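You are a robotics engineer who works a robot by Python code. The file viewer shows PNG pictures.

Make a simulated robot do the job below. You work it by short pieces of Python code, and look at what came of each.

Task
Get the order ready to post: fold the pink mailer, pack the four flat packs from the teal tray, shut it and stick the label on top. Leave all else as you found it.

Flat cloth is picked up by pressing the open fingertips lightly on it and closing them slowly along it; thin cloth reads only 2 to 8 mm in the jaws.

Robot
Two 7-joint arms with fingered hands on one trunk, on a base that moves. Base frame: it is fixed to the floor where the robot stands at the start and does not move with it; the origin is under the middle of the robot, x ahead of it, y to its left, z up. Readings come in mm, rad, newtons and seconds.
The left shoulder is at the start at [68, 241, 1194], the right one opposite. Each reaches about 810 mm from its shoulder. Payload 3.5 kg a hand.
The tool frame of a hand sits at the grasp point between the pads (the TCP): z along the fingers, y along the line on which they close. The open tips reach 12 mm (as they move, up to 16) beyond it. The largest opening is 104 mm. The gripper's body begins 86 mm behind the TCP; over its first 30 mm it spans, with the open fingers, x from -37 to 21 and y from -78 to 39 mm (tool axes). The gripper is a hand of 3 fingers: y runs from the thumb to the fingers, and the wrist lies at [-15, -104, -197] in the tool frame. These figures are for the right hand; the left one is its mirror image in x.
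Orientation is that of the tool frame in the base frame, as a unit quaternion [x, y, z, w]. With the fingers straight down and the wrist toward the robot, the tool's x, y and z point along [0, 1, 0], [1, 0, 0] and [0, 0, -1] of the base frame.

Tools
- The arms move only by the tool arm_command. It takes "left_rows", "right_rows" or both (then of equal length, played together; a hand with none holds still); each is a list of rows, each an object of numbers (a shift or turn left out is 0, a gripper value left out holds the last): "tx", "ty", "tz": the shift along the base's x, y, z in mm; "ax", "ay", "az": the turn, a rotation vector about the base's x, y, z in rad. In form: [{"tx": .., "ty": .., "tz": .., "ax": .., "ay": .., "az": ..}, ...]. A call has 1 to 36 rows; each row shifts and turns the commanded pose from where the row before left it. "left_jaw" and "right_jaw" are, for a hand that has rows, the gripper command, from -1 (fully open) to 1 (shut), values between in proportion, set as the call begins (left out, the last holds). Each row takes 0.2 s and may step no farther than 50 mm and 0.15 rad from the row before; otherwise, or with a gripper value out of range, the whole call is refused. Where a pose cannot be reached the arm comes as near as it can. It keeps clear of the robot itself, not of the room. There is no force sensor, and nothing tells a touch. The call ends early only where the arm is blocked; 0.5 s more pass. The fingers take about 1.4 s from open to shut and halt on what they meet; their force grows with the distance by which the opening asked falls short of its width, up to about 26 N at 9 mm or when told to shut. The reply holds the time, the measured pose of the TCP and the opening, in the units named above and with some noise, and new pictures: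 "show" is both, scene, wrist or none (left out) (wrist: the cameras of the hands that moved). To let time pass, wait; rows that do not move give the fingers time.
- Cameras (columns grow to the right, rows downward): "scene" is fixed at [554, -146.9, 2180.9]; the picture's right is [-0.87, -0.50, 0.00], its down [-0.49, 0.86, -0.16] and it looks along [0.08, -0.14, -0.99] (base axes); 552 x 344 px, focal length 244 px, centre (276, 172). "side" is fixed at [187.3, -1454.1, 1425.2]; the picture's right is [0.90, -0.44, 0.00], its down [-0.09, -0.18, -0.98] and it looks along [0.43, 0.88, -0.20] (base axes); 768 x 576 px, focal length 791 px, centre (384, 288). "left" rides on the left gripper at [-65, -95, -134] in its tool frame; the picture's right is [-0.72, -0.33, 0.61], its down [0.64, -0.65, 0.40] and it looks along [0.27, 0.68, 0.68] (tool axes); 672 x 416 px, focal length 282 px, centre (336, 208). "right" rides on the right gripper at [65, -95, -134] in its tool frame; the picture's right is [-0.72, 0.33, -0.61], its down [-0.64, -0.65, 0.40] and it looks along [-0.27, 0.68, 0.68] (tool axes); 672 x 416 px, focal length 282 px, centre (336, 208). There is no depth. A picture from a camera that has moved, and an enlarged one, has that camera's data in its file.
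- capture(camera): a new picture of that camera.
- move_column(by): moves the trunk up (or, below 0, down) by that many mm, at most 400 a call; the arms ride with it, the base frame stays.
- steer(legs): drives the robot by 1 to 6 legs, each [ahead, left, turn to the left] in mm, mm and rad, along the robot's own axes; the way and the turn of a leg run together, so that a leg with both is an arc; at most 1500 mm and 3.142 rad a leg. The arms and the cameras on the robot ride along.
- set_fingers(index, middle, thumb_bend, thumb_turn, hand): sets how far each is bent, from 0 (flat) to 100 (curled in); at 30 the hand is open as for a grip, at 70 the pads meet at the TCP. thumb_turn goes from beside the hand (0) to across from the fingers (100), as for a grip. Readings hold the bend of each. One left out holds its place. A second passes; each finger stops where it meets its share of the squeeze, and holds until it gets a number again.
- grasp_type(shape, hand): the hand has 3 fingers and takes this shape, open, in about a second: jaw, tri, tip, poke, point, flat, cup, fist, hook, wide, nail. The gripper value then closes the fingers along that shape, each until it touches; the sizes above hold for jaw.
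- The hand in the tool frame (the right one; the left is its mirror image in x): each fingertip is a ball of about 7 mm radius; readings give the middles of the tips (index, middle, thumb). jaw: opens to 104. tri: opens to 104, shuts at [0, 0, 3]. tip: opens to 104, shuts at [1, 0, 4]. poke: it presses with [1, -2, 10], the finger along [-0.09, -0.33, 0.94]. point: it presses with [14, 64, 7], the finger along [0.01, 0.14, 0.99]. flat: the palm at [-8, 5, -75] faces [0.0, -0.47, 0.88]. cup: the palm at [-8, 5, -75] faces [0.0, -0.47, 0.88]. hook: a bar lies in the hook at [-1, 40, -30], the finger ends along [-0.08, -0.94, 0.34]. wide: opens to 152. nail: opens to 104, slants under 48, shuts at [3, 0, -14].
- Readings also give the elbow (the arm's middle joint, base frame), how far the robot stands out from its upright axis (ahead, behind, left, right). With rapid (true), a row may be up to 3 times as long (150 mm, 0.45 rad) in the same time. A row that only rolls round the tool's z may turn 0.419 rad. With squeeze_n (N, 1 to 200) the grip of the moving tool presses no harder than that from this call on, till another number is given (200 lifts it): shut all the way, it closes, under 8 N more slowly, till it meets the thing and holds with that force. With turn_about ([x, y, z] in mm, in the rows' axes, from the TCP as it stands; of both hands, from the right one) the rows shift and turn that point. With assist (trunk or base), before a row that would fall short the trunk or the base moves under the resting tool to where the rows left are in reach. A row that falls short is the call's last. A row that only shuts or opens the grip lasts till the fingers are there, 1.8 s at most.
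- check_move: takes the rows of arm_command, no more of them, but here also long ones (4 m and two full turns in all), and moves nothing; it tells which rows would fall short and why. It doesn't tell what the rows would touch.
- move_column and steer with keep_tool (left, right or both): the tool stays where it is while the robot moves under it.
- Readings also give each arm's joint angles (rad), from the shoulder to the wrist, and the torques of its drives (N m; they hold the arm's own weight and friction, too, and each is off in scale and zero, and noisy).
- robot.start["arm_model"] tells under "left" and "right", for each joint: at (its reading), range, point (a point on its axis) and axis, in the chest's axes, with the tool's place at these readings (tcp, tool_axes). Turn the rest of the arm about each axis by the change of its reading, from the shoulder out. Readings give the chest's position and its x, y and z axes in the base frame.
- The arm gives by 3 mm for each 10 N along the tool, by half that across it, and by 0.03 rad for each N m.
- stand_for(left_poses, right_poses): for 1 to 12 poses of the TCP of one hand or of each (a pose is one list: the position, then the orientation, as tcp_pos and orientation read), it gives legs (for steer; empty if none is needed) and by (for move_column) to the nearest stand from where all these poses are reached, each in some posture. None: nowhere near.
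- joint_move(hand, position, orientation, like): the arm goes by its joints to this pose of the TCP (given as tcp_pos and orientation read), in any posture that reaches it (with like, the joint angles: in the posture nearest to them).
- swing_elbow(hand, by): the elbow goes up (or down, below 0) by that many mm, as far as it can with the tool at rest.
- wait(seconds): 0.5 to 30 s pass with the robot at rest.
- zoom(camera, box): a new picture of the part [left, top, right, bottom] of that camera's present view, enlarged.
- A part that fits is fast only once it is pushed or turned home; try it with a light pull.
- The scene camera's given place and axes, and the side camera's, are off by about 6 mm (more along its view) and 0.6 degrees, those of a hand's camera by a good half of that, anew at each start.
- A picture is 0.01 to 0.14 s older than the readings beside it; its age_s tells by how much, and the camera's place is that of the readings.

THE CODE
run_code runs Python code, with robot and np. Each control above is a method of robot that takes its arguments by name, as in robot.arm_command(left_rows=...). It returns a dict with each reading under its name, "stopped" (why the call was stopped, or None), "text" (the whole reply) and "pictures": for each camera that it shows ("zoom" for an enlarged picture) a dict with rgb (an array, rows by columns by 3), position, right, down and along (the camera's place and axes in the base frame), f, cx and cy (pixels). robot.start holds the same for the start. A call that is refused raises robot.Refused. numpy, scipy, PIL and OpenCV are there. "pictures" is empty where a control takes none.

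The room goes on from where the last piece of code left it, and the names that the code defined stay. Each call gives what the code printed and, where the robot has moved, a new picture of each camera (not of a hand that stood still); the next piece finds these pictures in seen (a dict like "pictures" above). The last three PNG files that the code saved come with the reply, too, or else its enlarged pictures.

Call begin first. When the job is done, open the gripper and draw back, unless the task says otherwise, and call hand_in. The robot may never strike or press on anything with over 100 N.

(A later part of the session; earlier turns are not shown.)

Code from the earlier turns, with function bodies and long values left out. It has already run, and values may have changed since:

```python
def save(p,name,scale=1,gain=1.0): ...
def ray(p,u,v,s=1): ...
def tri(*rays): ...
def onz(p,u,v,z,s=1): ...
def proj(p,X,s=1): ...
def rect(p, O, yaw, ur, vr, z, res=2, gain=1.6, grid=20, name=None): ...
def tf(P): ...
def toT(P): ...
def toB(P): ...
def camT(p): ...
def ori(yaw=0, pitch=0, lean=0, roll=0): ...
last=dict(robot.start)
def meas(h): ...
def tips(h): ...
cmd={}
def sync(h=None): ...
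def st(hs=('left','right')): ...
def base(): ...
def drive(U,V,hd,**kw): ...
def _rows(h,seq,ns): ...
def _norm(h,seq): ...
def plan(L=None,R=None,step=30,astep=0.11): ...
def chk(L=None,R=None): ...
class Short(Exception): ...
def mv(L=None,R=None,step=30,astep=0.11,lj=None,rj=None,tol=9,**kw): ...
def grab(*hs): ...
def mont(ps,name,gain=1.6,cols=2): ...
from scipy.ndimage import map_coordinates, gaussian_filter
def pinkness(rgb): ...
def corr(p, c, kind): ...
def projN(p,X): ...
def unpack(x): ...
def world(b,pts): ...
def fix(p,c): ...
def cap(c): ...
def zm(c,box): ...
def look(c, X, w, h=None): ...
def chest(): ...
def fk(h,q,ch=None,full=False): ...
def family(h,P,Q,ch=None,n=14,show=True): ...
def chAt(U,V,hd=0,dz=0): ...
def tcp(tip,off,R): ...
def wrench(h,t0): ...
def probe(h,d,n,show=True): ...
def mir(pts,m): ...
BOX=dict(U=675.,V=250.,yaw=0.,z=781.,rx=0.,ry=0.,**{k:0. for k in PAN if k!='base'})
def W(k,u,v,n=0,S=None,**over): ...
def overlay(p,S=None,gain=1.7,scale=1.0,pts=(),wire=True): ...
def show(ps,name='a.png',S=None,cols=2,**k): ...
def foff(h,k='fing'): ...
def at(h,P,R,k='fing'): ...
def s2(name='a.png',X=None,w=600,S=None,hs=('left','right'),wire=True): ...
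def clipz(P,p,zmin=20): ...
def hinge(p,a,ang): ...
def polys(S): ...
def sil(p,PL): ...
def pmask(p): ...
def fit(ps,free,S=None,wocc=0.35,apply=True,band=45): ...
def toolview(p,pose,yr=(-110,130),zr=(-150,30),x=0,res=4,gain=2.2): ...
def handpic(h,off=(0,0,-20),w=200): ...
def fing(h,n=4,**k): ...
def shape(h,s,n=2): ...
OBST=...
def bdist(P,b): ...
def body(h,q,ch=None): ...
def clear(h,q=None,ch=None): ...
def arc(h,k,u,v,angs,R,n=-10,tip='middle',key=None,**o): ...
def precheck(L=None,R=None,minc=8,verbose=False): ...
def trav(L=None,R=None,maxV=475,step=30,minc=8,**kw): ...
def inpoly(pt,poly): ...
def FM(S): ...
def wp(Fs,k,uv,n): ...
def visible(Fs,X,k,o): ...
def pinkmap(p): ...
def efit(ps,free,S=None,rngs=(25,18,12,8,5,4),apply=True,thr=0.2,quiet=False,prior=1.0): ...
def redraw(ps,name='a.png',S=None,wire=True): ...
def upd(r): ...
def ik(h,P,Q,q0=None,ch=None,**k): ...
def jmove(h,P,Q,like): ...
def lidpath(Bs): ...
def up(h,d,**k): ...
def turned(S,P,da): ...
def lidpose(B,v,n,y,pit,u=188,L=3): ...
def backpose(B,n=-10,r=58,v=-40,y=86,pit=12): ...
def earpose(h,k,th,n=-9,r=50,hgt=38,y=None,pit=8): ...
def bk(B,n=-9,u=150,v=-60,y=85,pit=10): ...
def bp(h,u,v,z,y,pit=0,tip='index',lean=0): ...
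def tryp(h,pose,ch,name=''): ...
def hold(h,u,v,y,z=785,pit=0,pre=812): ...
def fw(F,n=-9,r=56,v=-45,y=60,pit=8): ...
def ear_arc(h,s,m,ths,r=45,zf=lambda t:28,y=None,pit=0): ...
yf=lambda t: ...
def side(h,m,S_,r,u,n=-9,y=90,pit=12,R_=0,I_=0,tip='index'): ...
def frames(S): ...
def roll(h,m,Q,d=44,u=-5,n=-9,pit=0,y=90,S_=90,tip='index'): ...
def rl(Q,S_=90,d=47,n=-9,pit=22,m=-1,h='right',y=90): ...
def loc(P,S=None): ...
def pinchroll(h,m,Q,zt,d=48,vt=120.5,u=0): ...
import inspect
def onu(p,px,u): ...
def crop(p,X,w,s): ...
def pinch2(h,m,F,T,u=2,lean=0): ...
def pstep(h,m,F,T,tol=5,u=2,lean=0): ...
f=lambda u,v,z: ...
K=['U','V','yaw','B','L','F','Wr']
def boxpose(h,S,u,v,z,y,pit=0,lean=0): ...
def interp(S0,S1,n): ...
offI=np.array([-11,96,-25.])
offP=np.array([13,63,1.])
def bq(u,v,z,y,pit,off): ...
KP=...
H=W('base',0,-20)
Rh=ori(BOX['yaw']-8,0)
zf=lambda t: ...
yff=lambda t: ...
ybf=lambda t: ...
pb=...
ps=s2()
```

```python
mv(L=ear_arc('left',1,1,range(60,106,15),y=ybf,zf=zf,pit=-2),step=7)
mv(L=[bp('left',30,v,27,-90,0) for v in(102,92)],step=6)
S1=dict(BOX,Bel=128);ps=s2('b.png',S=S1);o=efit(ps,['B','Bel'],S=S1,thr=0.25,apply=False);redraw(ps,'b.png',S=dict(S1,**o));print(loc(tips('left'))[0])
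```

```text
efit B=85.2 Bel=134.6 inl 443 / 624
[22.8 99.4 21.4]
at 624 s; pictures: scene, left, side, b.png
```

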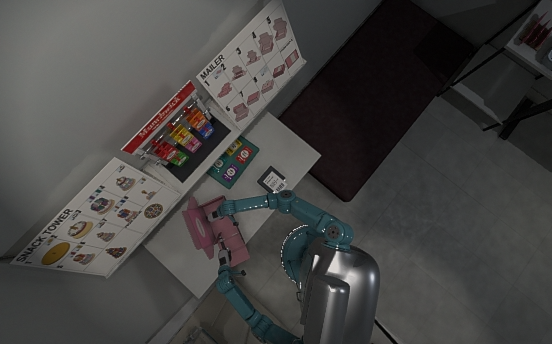

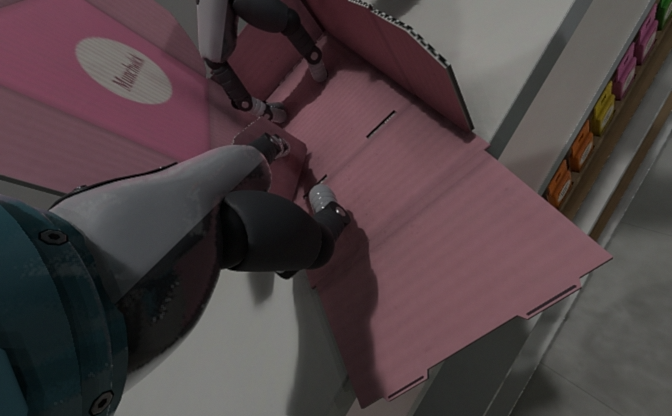

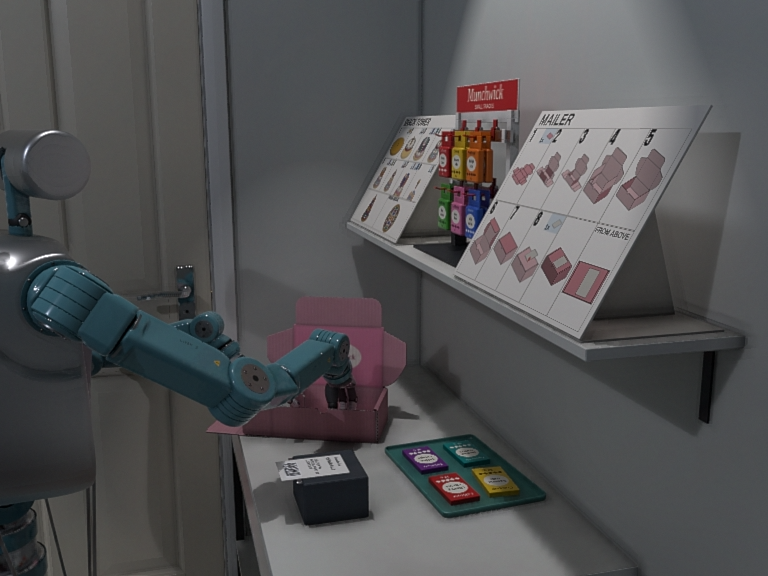

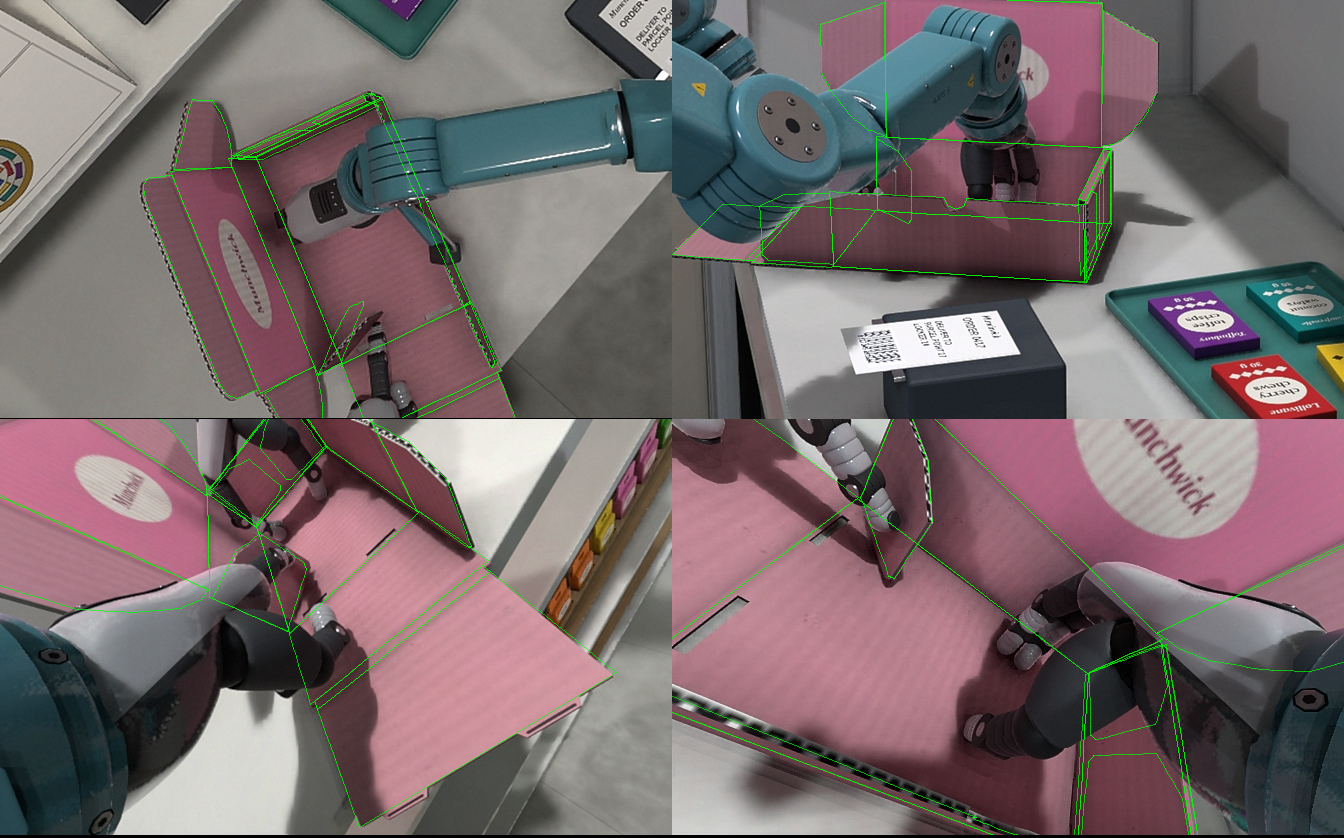

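```python
upd(robot.wait(seconds=0.5));st(['left']);print(loc(tips('left'))[0],last['left_fingertips'])
ps=s2('b.png',S=S1);o=efit(ps,['B','Bel'],S=S1,thr=0.25,apply=False);redraw(ps,'b.png',S=dict(S1,**o))
```

```text
left tcp [620.2 313.8 785.1] err [ 0.5  1.3 -0.3] rot err 0.4 open 43.5 elbow [260.6 417.5 935.1] q [ 47.  11. -42.  83.  40. -68. -11.]
   tips [[694.6, 263.7, 803.1], [617.9, 325.7, 842.1], [641.7, 285.1, 811.4]] bend [7.0, 100.0, 98.0, 87.0]
[23.3 98.5 22.1] [[-15.5, 88.5, -17.5], [9.8, -6.6, -57.1], [-17.5, 31.5, -26.1]]
efit B=85.2 Bel=135.4 inl 462 / 629
at 625 s; pictures: scene, left, side, b.png
```

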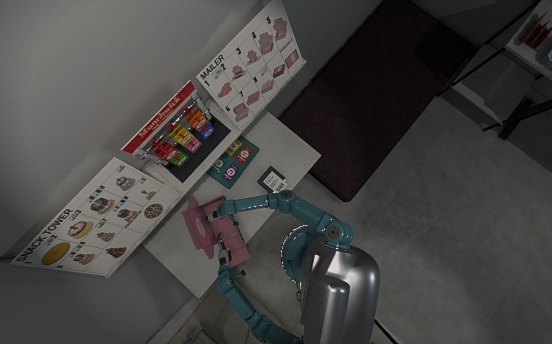

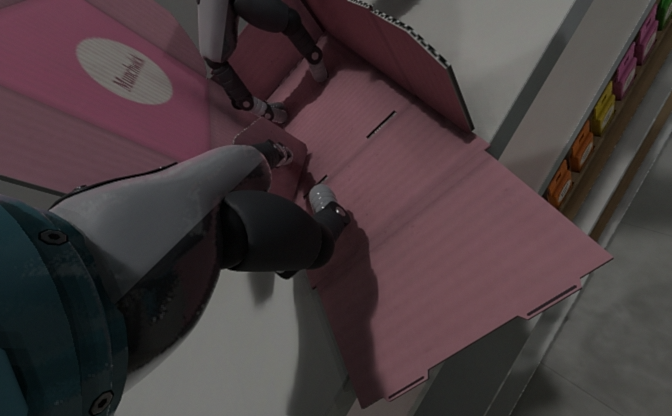

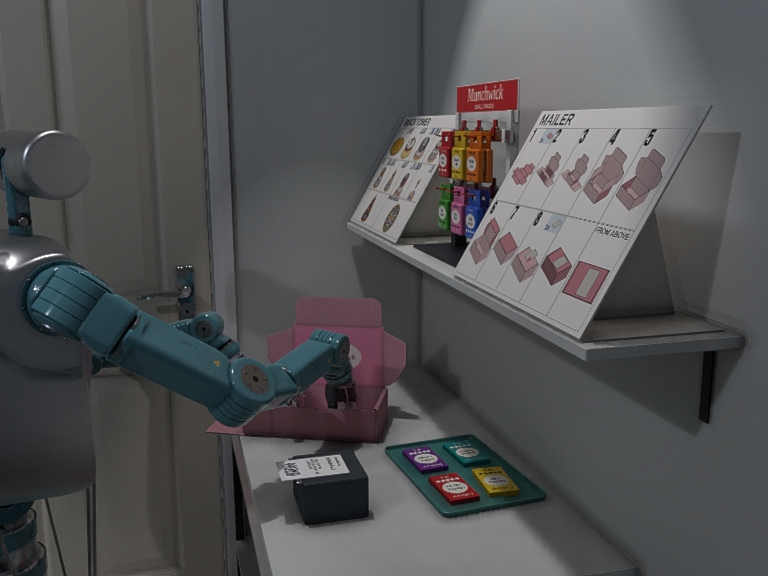

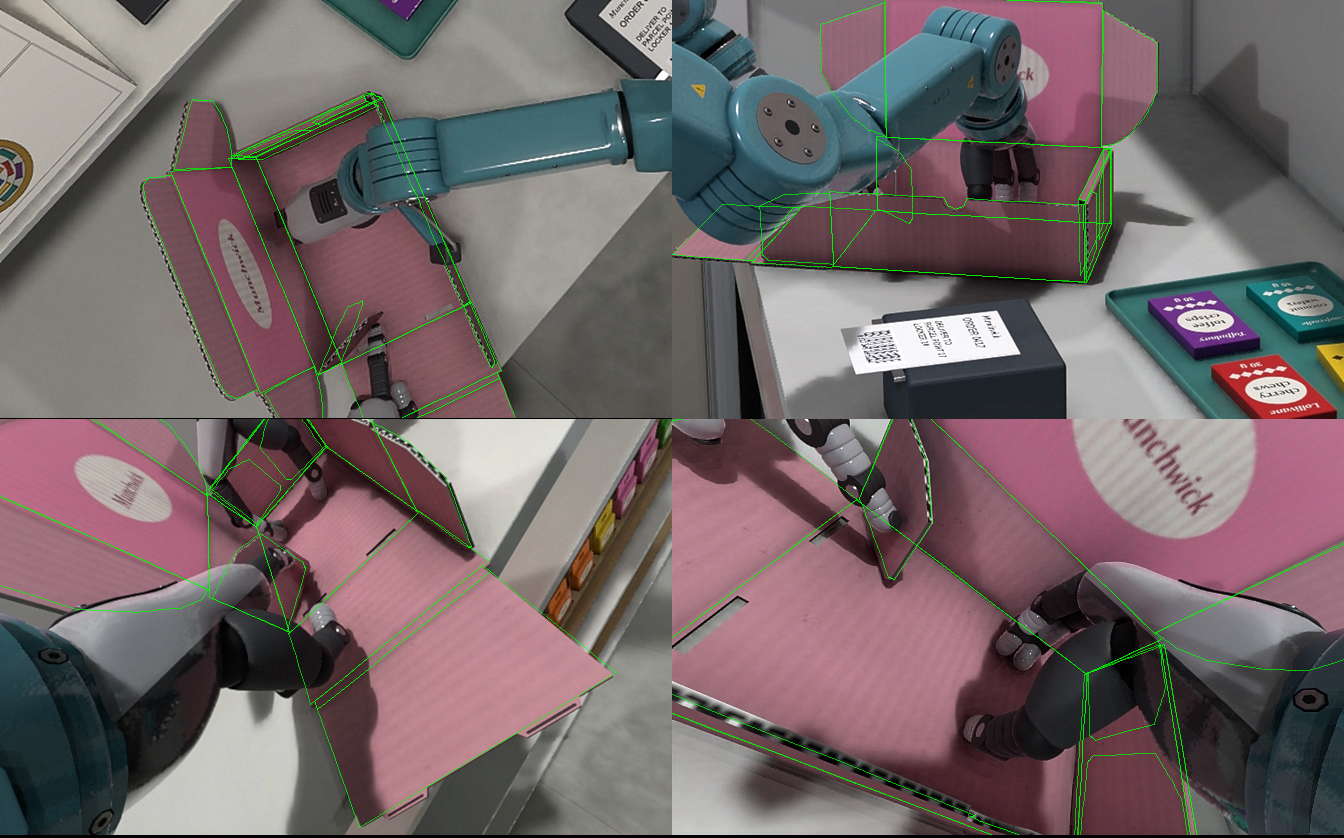

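```python
X=W('base',40,95,40);S2=dict(S1,**o)
q1=look('scene',X,100);q2=look('right',X,110);q3=look('left',X,120)
def crop2(p,X,w,s,S=None):
    a,z=projN(p,X);r=w*p['f']/z/2;k=s/(2*r)
    im=overlay(p,S or BOX,gain=2.0,scale=k,wire=S is not None);return im.crop((int(a[0]*k-s/2),int(a[1]*k-s/2),int(a[0]*k+s/2),int(a[1]*k+s/2)))
mont([crop2(q1,X,170,660),crop2(q1,X,170,660,S2),overlay(q2,S2,gain=2.2),overlay(q3,S2,gain=2.2)],'a.png')
```

```text
at 627 s; pictures: a.png
```

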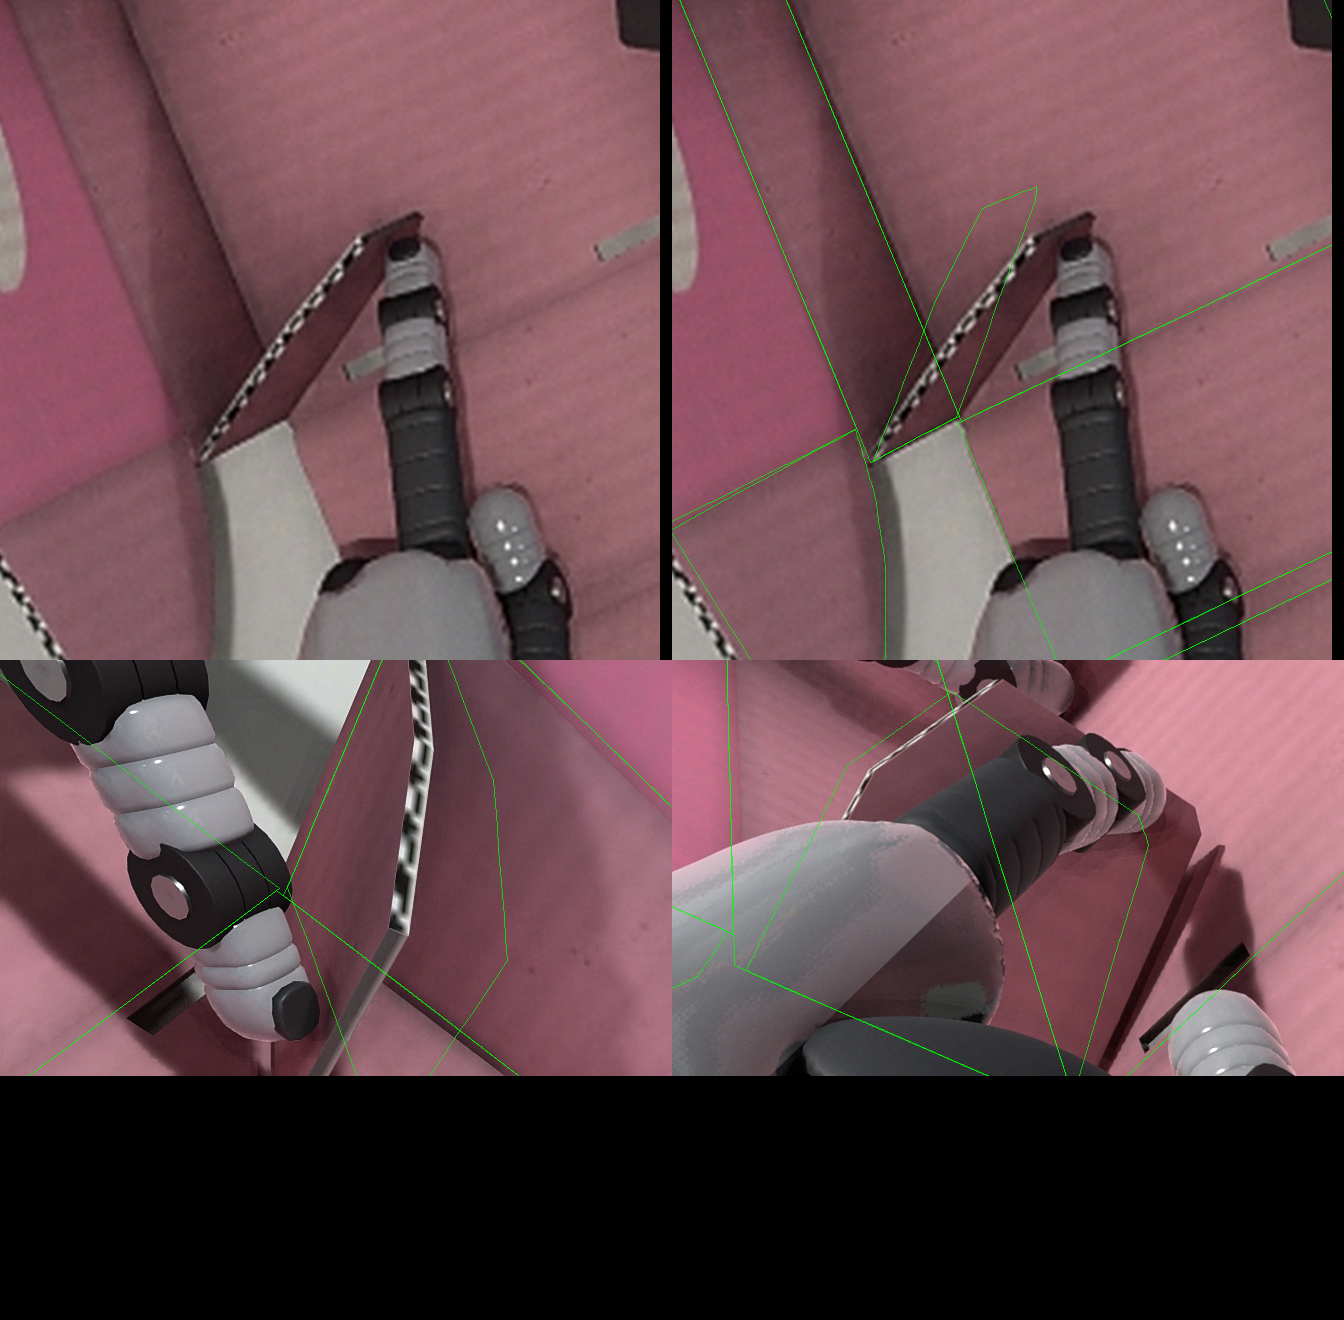

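```python
def edgescan(p,k,pts,key,rng,S=None):
    S=S or BOX;im=p['rgb'].astype(float);g=(im[...,0]-im[...,1])/(im[...,0]+im[...,1]+12);sc=[]
    P=np.concatenate([np.linspace(a,b,25) for a,b in zip(pts[:-1],pts[1:])])
    for a in rng:
        M=frames(dict(S,**{key:a}))[k];X=(M@np.c_[P,-np.ones(len(P)),np.ones(len(P))].T).T[:,:3];xy,_=projN(p,X)
        sc.append(map_coordinates(g,[xy[:,1]-.5,xy[:,0]-.5],order=1,mode='nearest').mean())
    sc=np.array(sc);return float(rng[sc.argmin()]),round(float(np.median(sc)-sc.min()),3)
def earang(k,lo=60,hi=160,c='scene'):
    s=1 if k[0]=='B' else -1;m=1 if k[2]=='l' else -1
    p=look(c,W('base',s*40,m*100,60),100)
    return edgescan(p,k,[(s*137,m*120),(s*134.3,m*151),(s*122,m*174)],k,np.arange(lo,hi,1.))
print(earang('Bel'))
mv(L=[bp('left',27,93,22,-90,0),bp('left',32,86,22,-90,0)],step=4);print(loc(tips('left'))[0],earang('Bel'))
```

```text
(60.0, 0.071)
[32.  74.6 33.4] (60.0, 0.082)
at 629 s; pictures: scene, left, side, 1058_zoom.png, 1060_zoom.png
```

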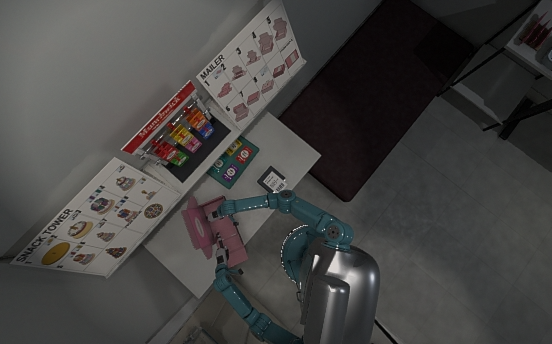

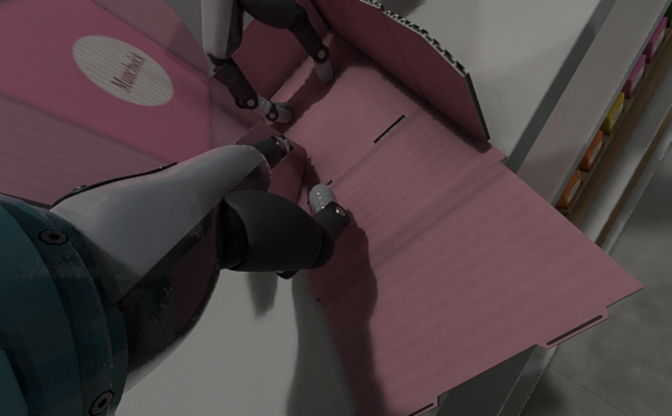

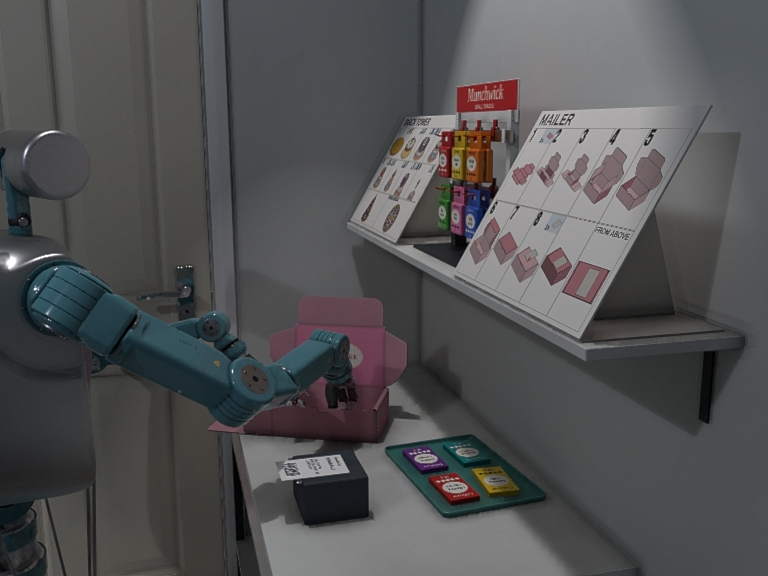

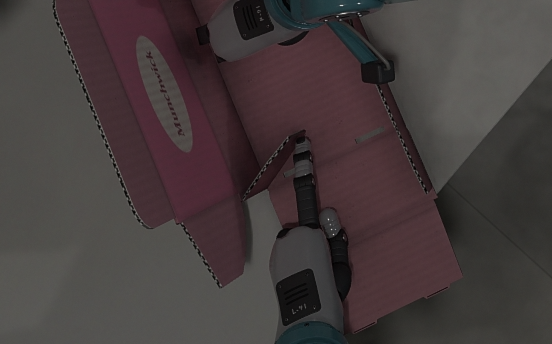

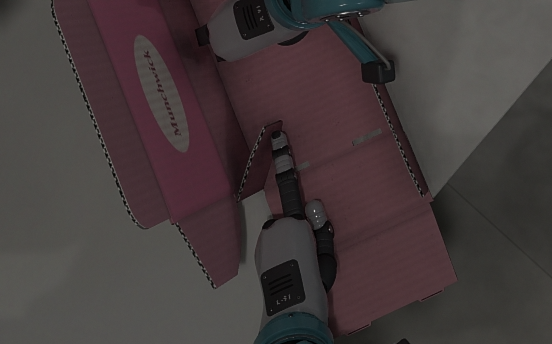

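```python
def edgescan(p,k,pts,key,rng,S=None):
    S=S or BOX;im=p['rgb'].astype(float);g=(im[...,0]-im[...,1])/(im[...,0]+im[...,1]+12);sc=[]
    P=np.concatenate([np.linspace(a,b,25) for a,b in zip(pts[:-1],pts[1:])])
    def smp(M,n):
        X=(M@np.c_[P,n*np.ones(len(P)),np.ones(len(P))].T).T[:,:3];xy,_=projN(p,X)
        return map_coordinates(g,[xy[:,1]-.5,xy[:,0]-.5],order=1,mode='nearest')
    for a in rng:
        M=frames(dict(S,**{key:a}))[k];sc.append((np.minimum(smp(M,-4),smp(M,2))-smp(M,-1)).mean())
    sc=np.array(sc);return float(rng[sc.argmax()]),round(float(sc.max()),3)
BOX.update(Bel=138);ps=s2();efit(ps,['U','V','yaw','B','F'],thr=0.25);print('peak',earang('Bel'))
mv(L=bp('left',30,150,27,-90,0),step=10)
BOX.update(Bel=93);ps=s2();efit(ps,['U','V','yaw','B','F'],thr=0.25);a=earang('Bel');print(a);BOX['Bel']=a[0];redraw(ps);st(['right'])
```

```text
efit U=778.2 V=205.6 yaw=63.3 B=85.0 F=87.4 inl 466 / 678
peak (142.0, 0.083)
efit U=777.8 V=205.7 yaw=63.2 B=85.0 F=86.5 inl 468 / 633
(103.0, 0.09)
right tcp [797.7 196.9 795. ] err [ 4.   1.5 10. ] rot err 0.5 open 50.0 elbow [ 558.5 -104.   986.5] q [ 58.  19. -41.  63.  47. -59.  -9.]
   tips [[807.8, 225.4, 791.7], [823.6, 218.1, 790.9], [778.8, 167.2, 792.2]] bend [52.0, 52.0, 50.0, 100.0]
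at 631 s; pictures: scene, right, left, side, a.png
```

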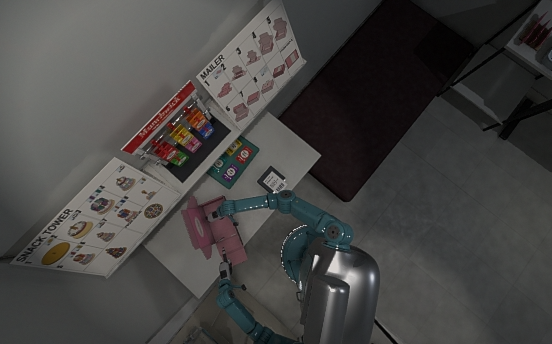

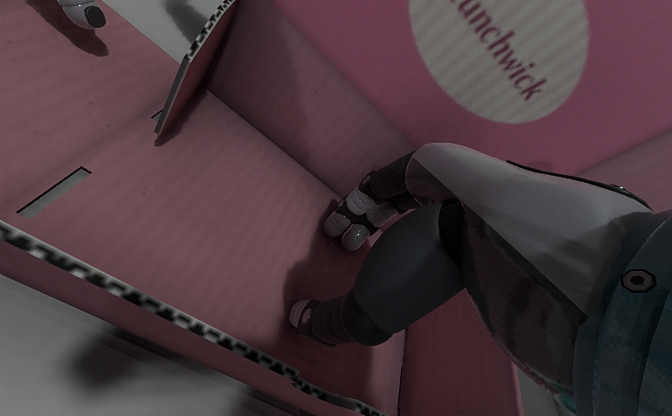

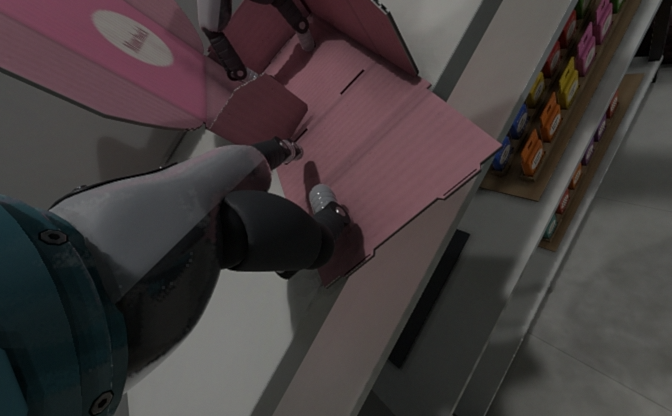

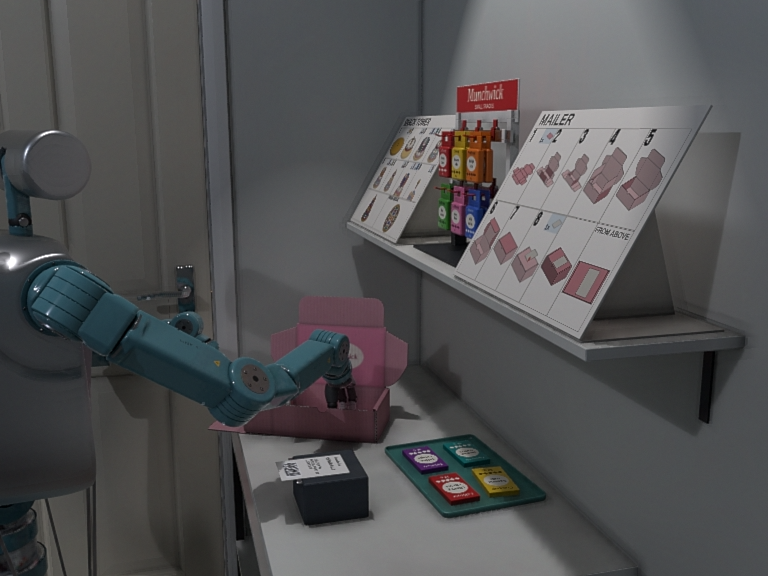

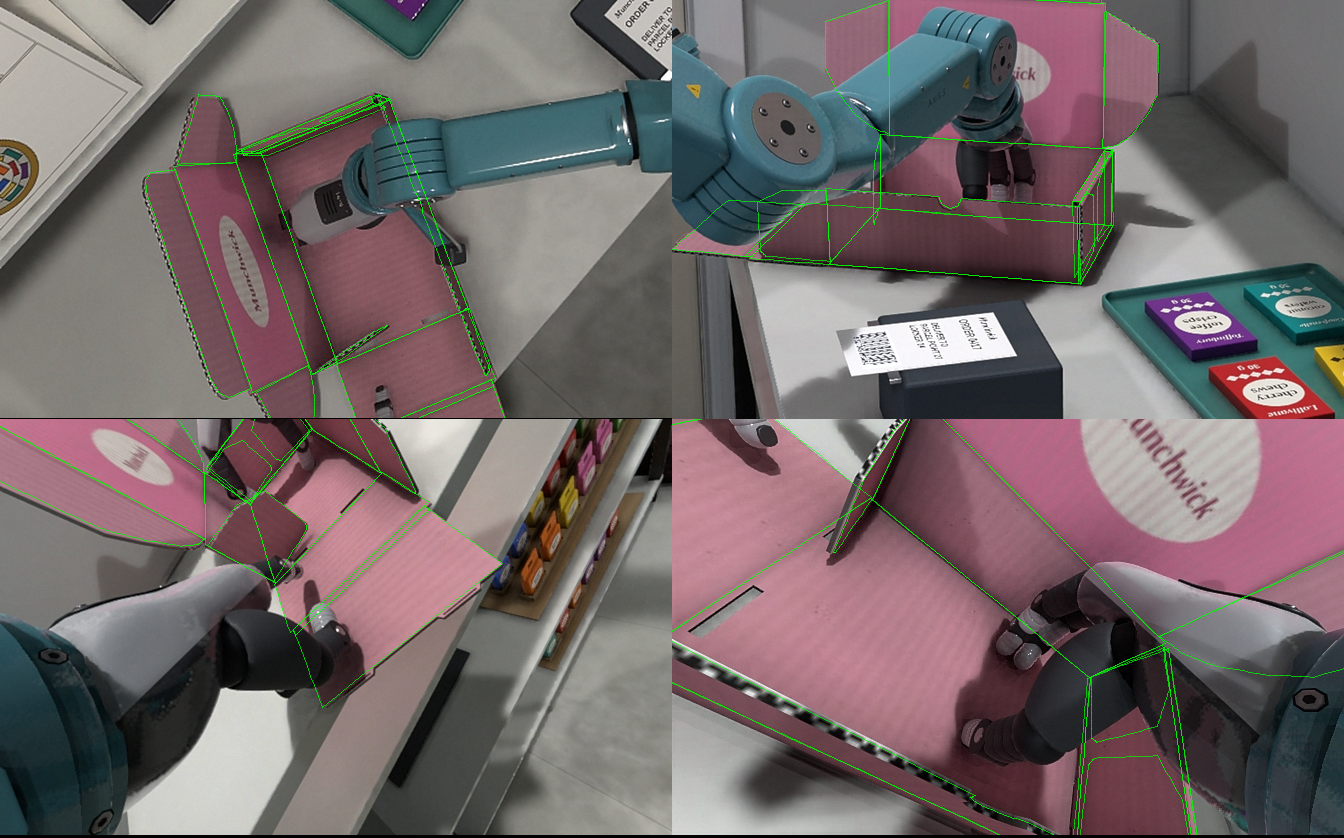

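```python
fing('left',index=0)
pf=[bp('left',0,205,70,-84,0),bp('left',-92,205,70,-68,0),bp('left',-92,156,18,-66,-4)]+ear_arc('left',-1,1,range(0,106,15),y=yff,zf=zf,pit=-3)
pg=[bp('left',-30,v,27,-86,0) for v in (102,94,88,83)]
precheck(L=pf+pg,verbose=True)
trav(L=pf[:2],maxV=480);mv(L=pf[2],step=10)
mv(L=pf[3:7],step=6);print(loc(tips('left'))[0],last['left_bend'],earang('Fel',20,100))
mv(L=pf[7:],step=6);print(loc(tips('left'))[0],last['left_bend'],earang('Fel',70,150))
mv(L=pg[:2],step=5);a=earang('Fel',90,150);print(loc(tips('left'))[0],last['left_bend'],a)
BOX['Fel']=a[0];ps=s2();efit(ps,['U','V','yaw','B','F'],thr=0.25);redraw(ps)
```

```text
left bend [0.0, 100.0, 98.0, 87.0] [[-10.9, 95.8, -24.5], [9.8, -6.6, -57.1], [-17.5, 31.5, -26.1]]
left min clear (70, 'table', 'palm') margin 13 end elbow [255. 402. 924.] [ 44.   9. -46.  89.  33. -70.  -2.]
{'left': ((146, 'wall', 'elbow'), [158.0, 394.0, 880.0])}
[-44.9 150.7  22.6] [2.0, 100.0, 98.0, 88.0] (48.0, 0.018)
[-13.4 102.9  33.4] [0.0, 100.0, 98.0, 88.0] (104.0, 0.078)
[-37.   99.6  18.9] [7.0, 100.0, 98.0, 88.0] (128.0, 0.071)
efit U=778.0 V=205.9 yaw=63.7 B=85.0 F=86.3 inl 517 / 720
at 645 s; pictures: scene, right, left, side, a.png
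```

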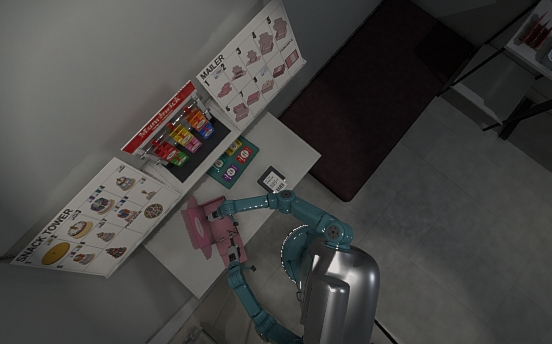

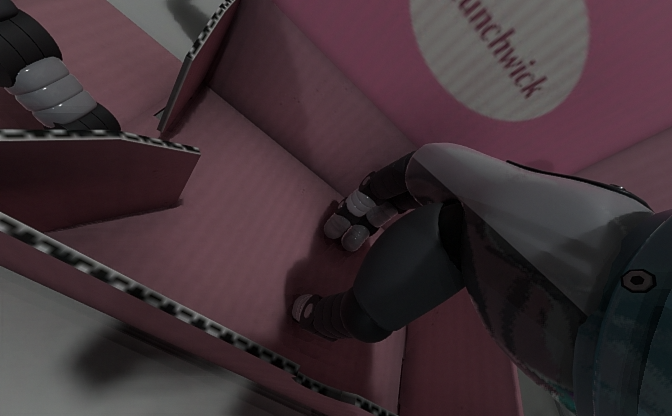

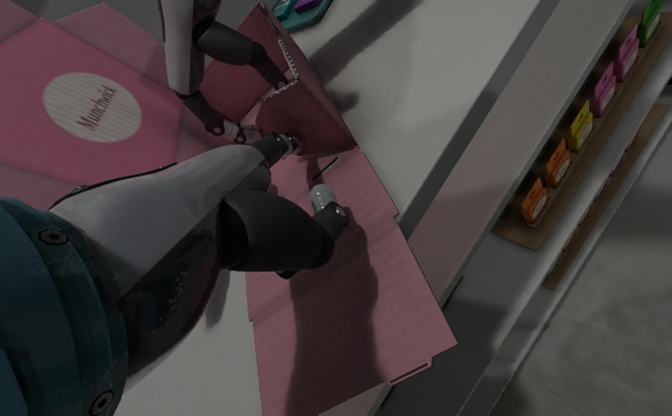

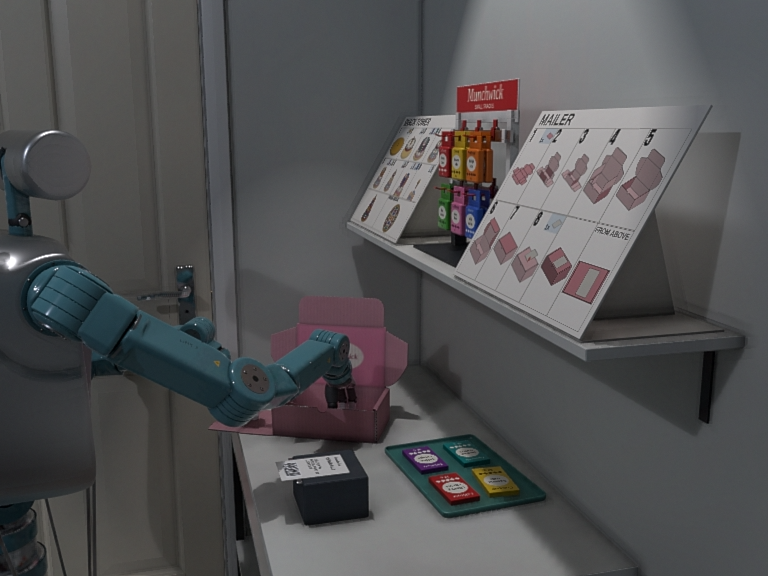

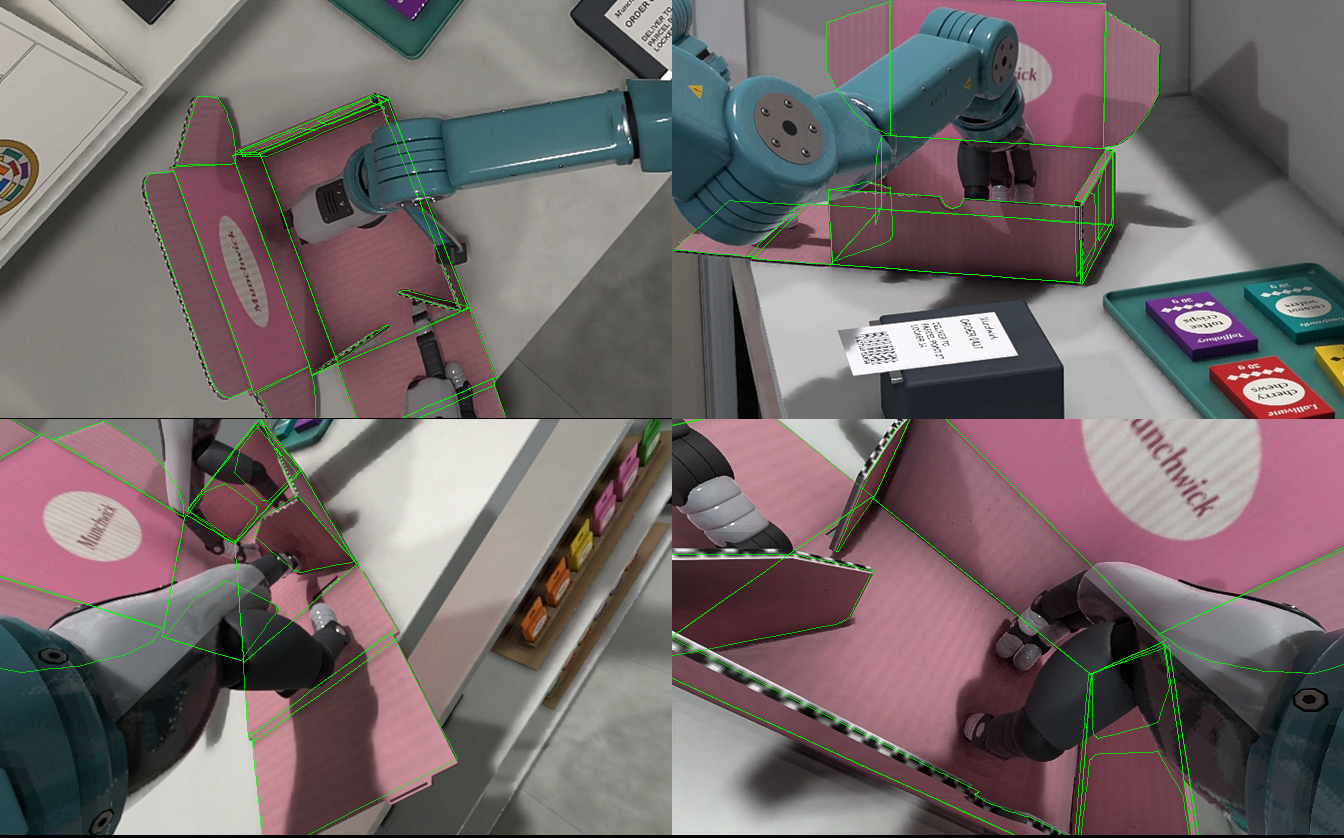

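```python
vdir=W('base',0,1,0)-W('base',0,0,0)
mv(L=(cmd['left'][0]-vdir*3.5,));print('peak',earang('Fel',90,150))
mv(L=(cmd['left'][0]+vdir*60,),step=10)
mv(L=(cmd['left'][0]+[0,0,70],))
fing('left',index=30)
print(earang('Fel',70,130))
pa=[bp('left',0,150,110,-88,0),bp('left',22,82,100,-88,0),bp('left',22,82,50,-88,0),bp('left',22,106,50,-88,0),bp('left',22,92,52,-88,0),bp('left',22,92,100,-88,0),bp('left',0,170,110,-88,0)]
precheck(L=pa,verbose=True)
mv(L=pa[:2],step=20);mv(L=pa[2],step=10);mv(L=pa[3],step=4);print('pulled',earang('Bel',70,130),loc(tips('left'))[0])
mv(L=pa[4:],step=12)
BOX.update(Bel=earang('Bel',70,130)[0],Fel=earang('Fel',70,130)[0]);print(BOX['Bel'],BOX['Fel'])
ps=s2();efit(ps,['U','V','yaw','B','F','Wl'],thr=0.25);redraw(ps)
```

```text
peak (123.0, 0.073)
left bend [30.0, 100.0, 98.0, 88.0] [[-5.8, 59.4, 2.7], [9.8, -6.6, -57.1], [-17.5, 31.5, -26.1]]
(89.0, 0.087)
left min clear (80, 'handle', 'fore') margin 28 end elbow [255. 451. 954.] [ 51.  17. -39. 105.  45. -86.   0.]
pulled (77.0, 0.038) [ 22.  107.3  49.2]
91.0 89.0
efit U=777.9 V=205.3 yaw=63.6 B=84.9 F=85.7 Wl=-1.6 inl 504 / 725
at 659 s; pictures: scene, left, side, a.png
```

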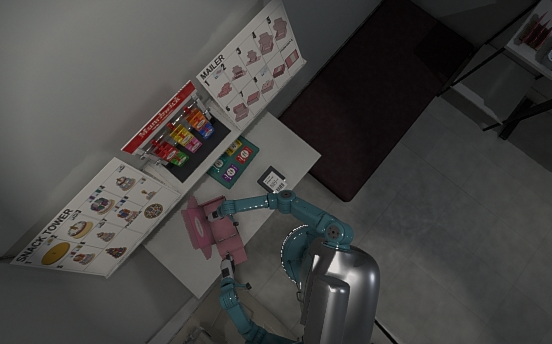

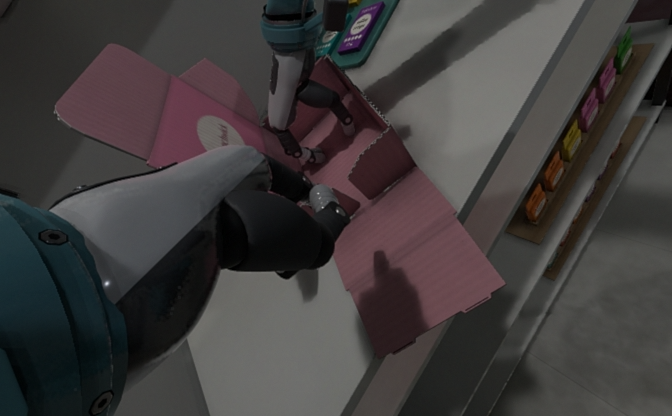

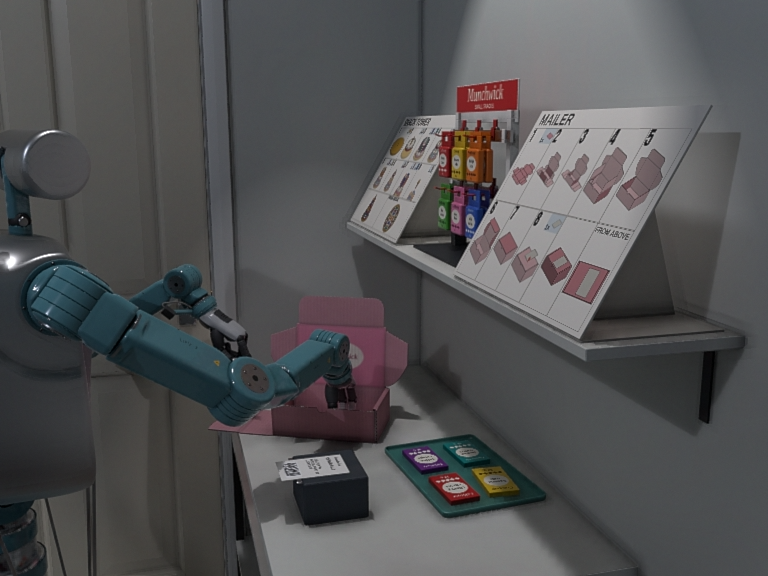

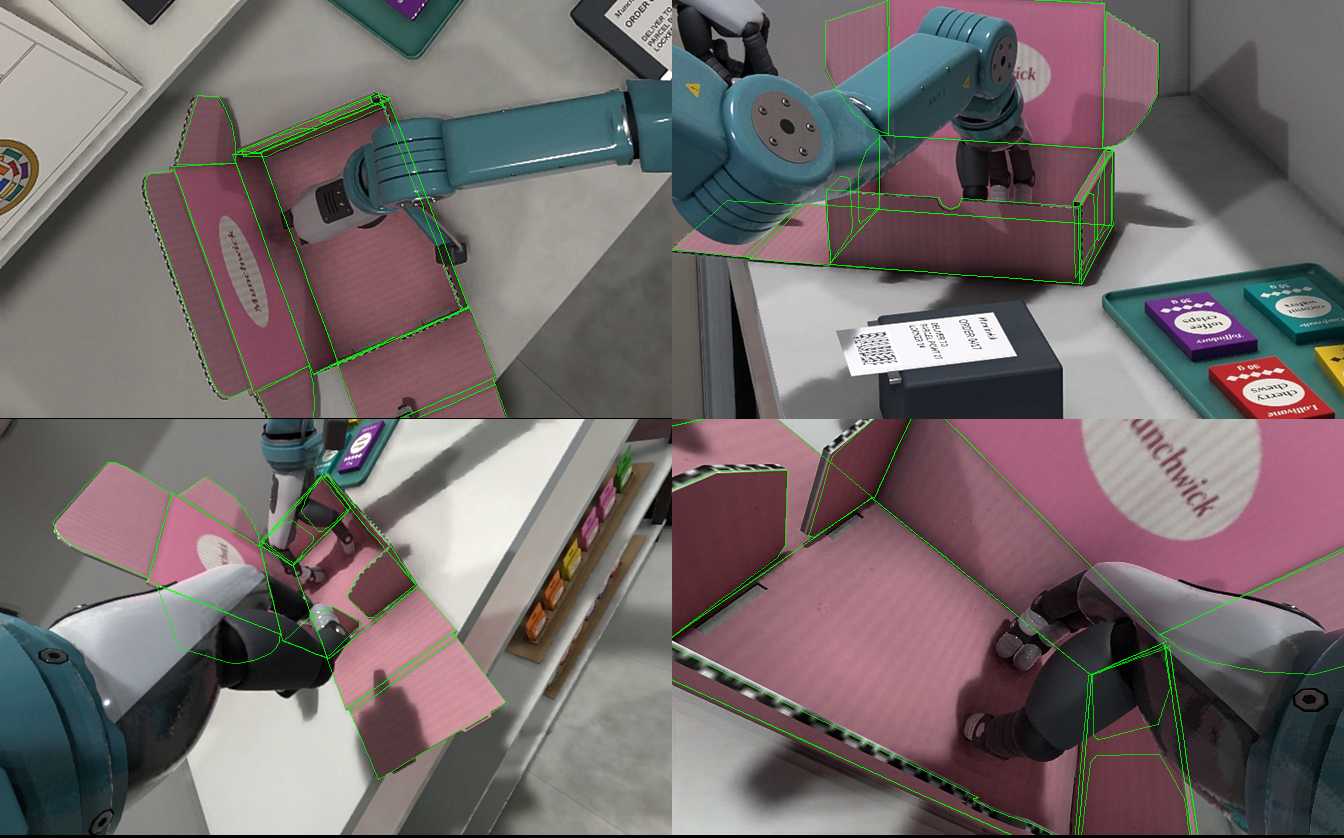

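```python
fing('left',index=0)
p0=[bp('left',-35,290,70,-90,10),bp('left',-35,290,-20,-90,15)];p1=bp('left',-35,243,-22,-90,15)
pa=[side('left',1,S_,np.interp(S_,[0,30,90],[128,118,112]),np.interp(S_,[10,45],[-35,-8]),pit=np.interp(S_,[0,60,90],[15,15,8])) for S_ in range(0,61,6)]
pb=[side('left',1,S_,np.interp(S_,[0,30,90],[128,118,112]),-8,pit=np.interp(S_,[0,60,90],[15,15,8])) for S_ in (66,72,78,83,88)]
precheck(L=p0+[p1]+pa+pb,verbose=True)
trav(L=p0,maxV=480);mv(L=p1,step=12);print(loc(tips('left')).round(),clear('left'))
mv(L=pa,step=10)
BOX.update(Sl=58,Ql=4,Rl=0,Il=0);ps=s2();efit(ps,['U','V','yaw','Sl','Ql'],thr=0.25);redraw(ps)
```

```text
left bend [0.0, 100.0, 98.0, 88.0] [[-12.6, 96.0, -24.6], [9.8, -6.6, -57.1], [-17.5, 31.5, -26.1]]
left min clear (37, 'wall', 'elbow') margin 16 end elbow [223. 451. 934.] [ 44.  20. -40. 103.  45. -70.  -6.]
left elbow -> [193.1 441.3 911.6]
{'left': ((117, 'wall', 'elbow'), [25.0, 424.0, 897.0])}
[[-35. 243. -22.]
 [-13. 351. -17.]
 [-40. 306. -38.]] (103, 'table', 'palm')
efit U=778.1 V=205.8 yaw=63.7 Sl=53.5 Ql=12.3(+-2) inl 428 / 645
at 674 s; pictures: scene, left, side, a.png
```

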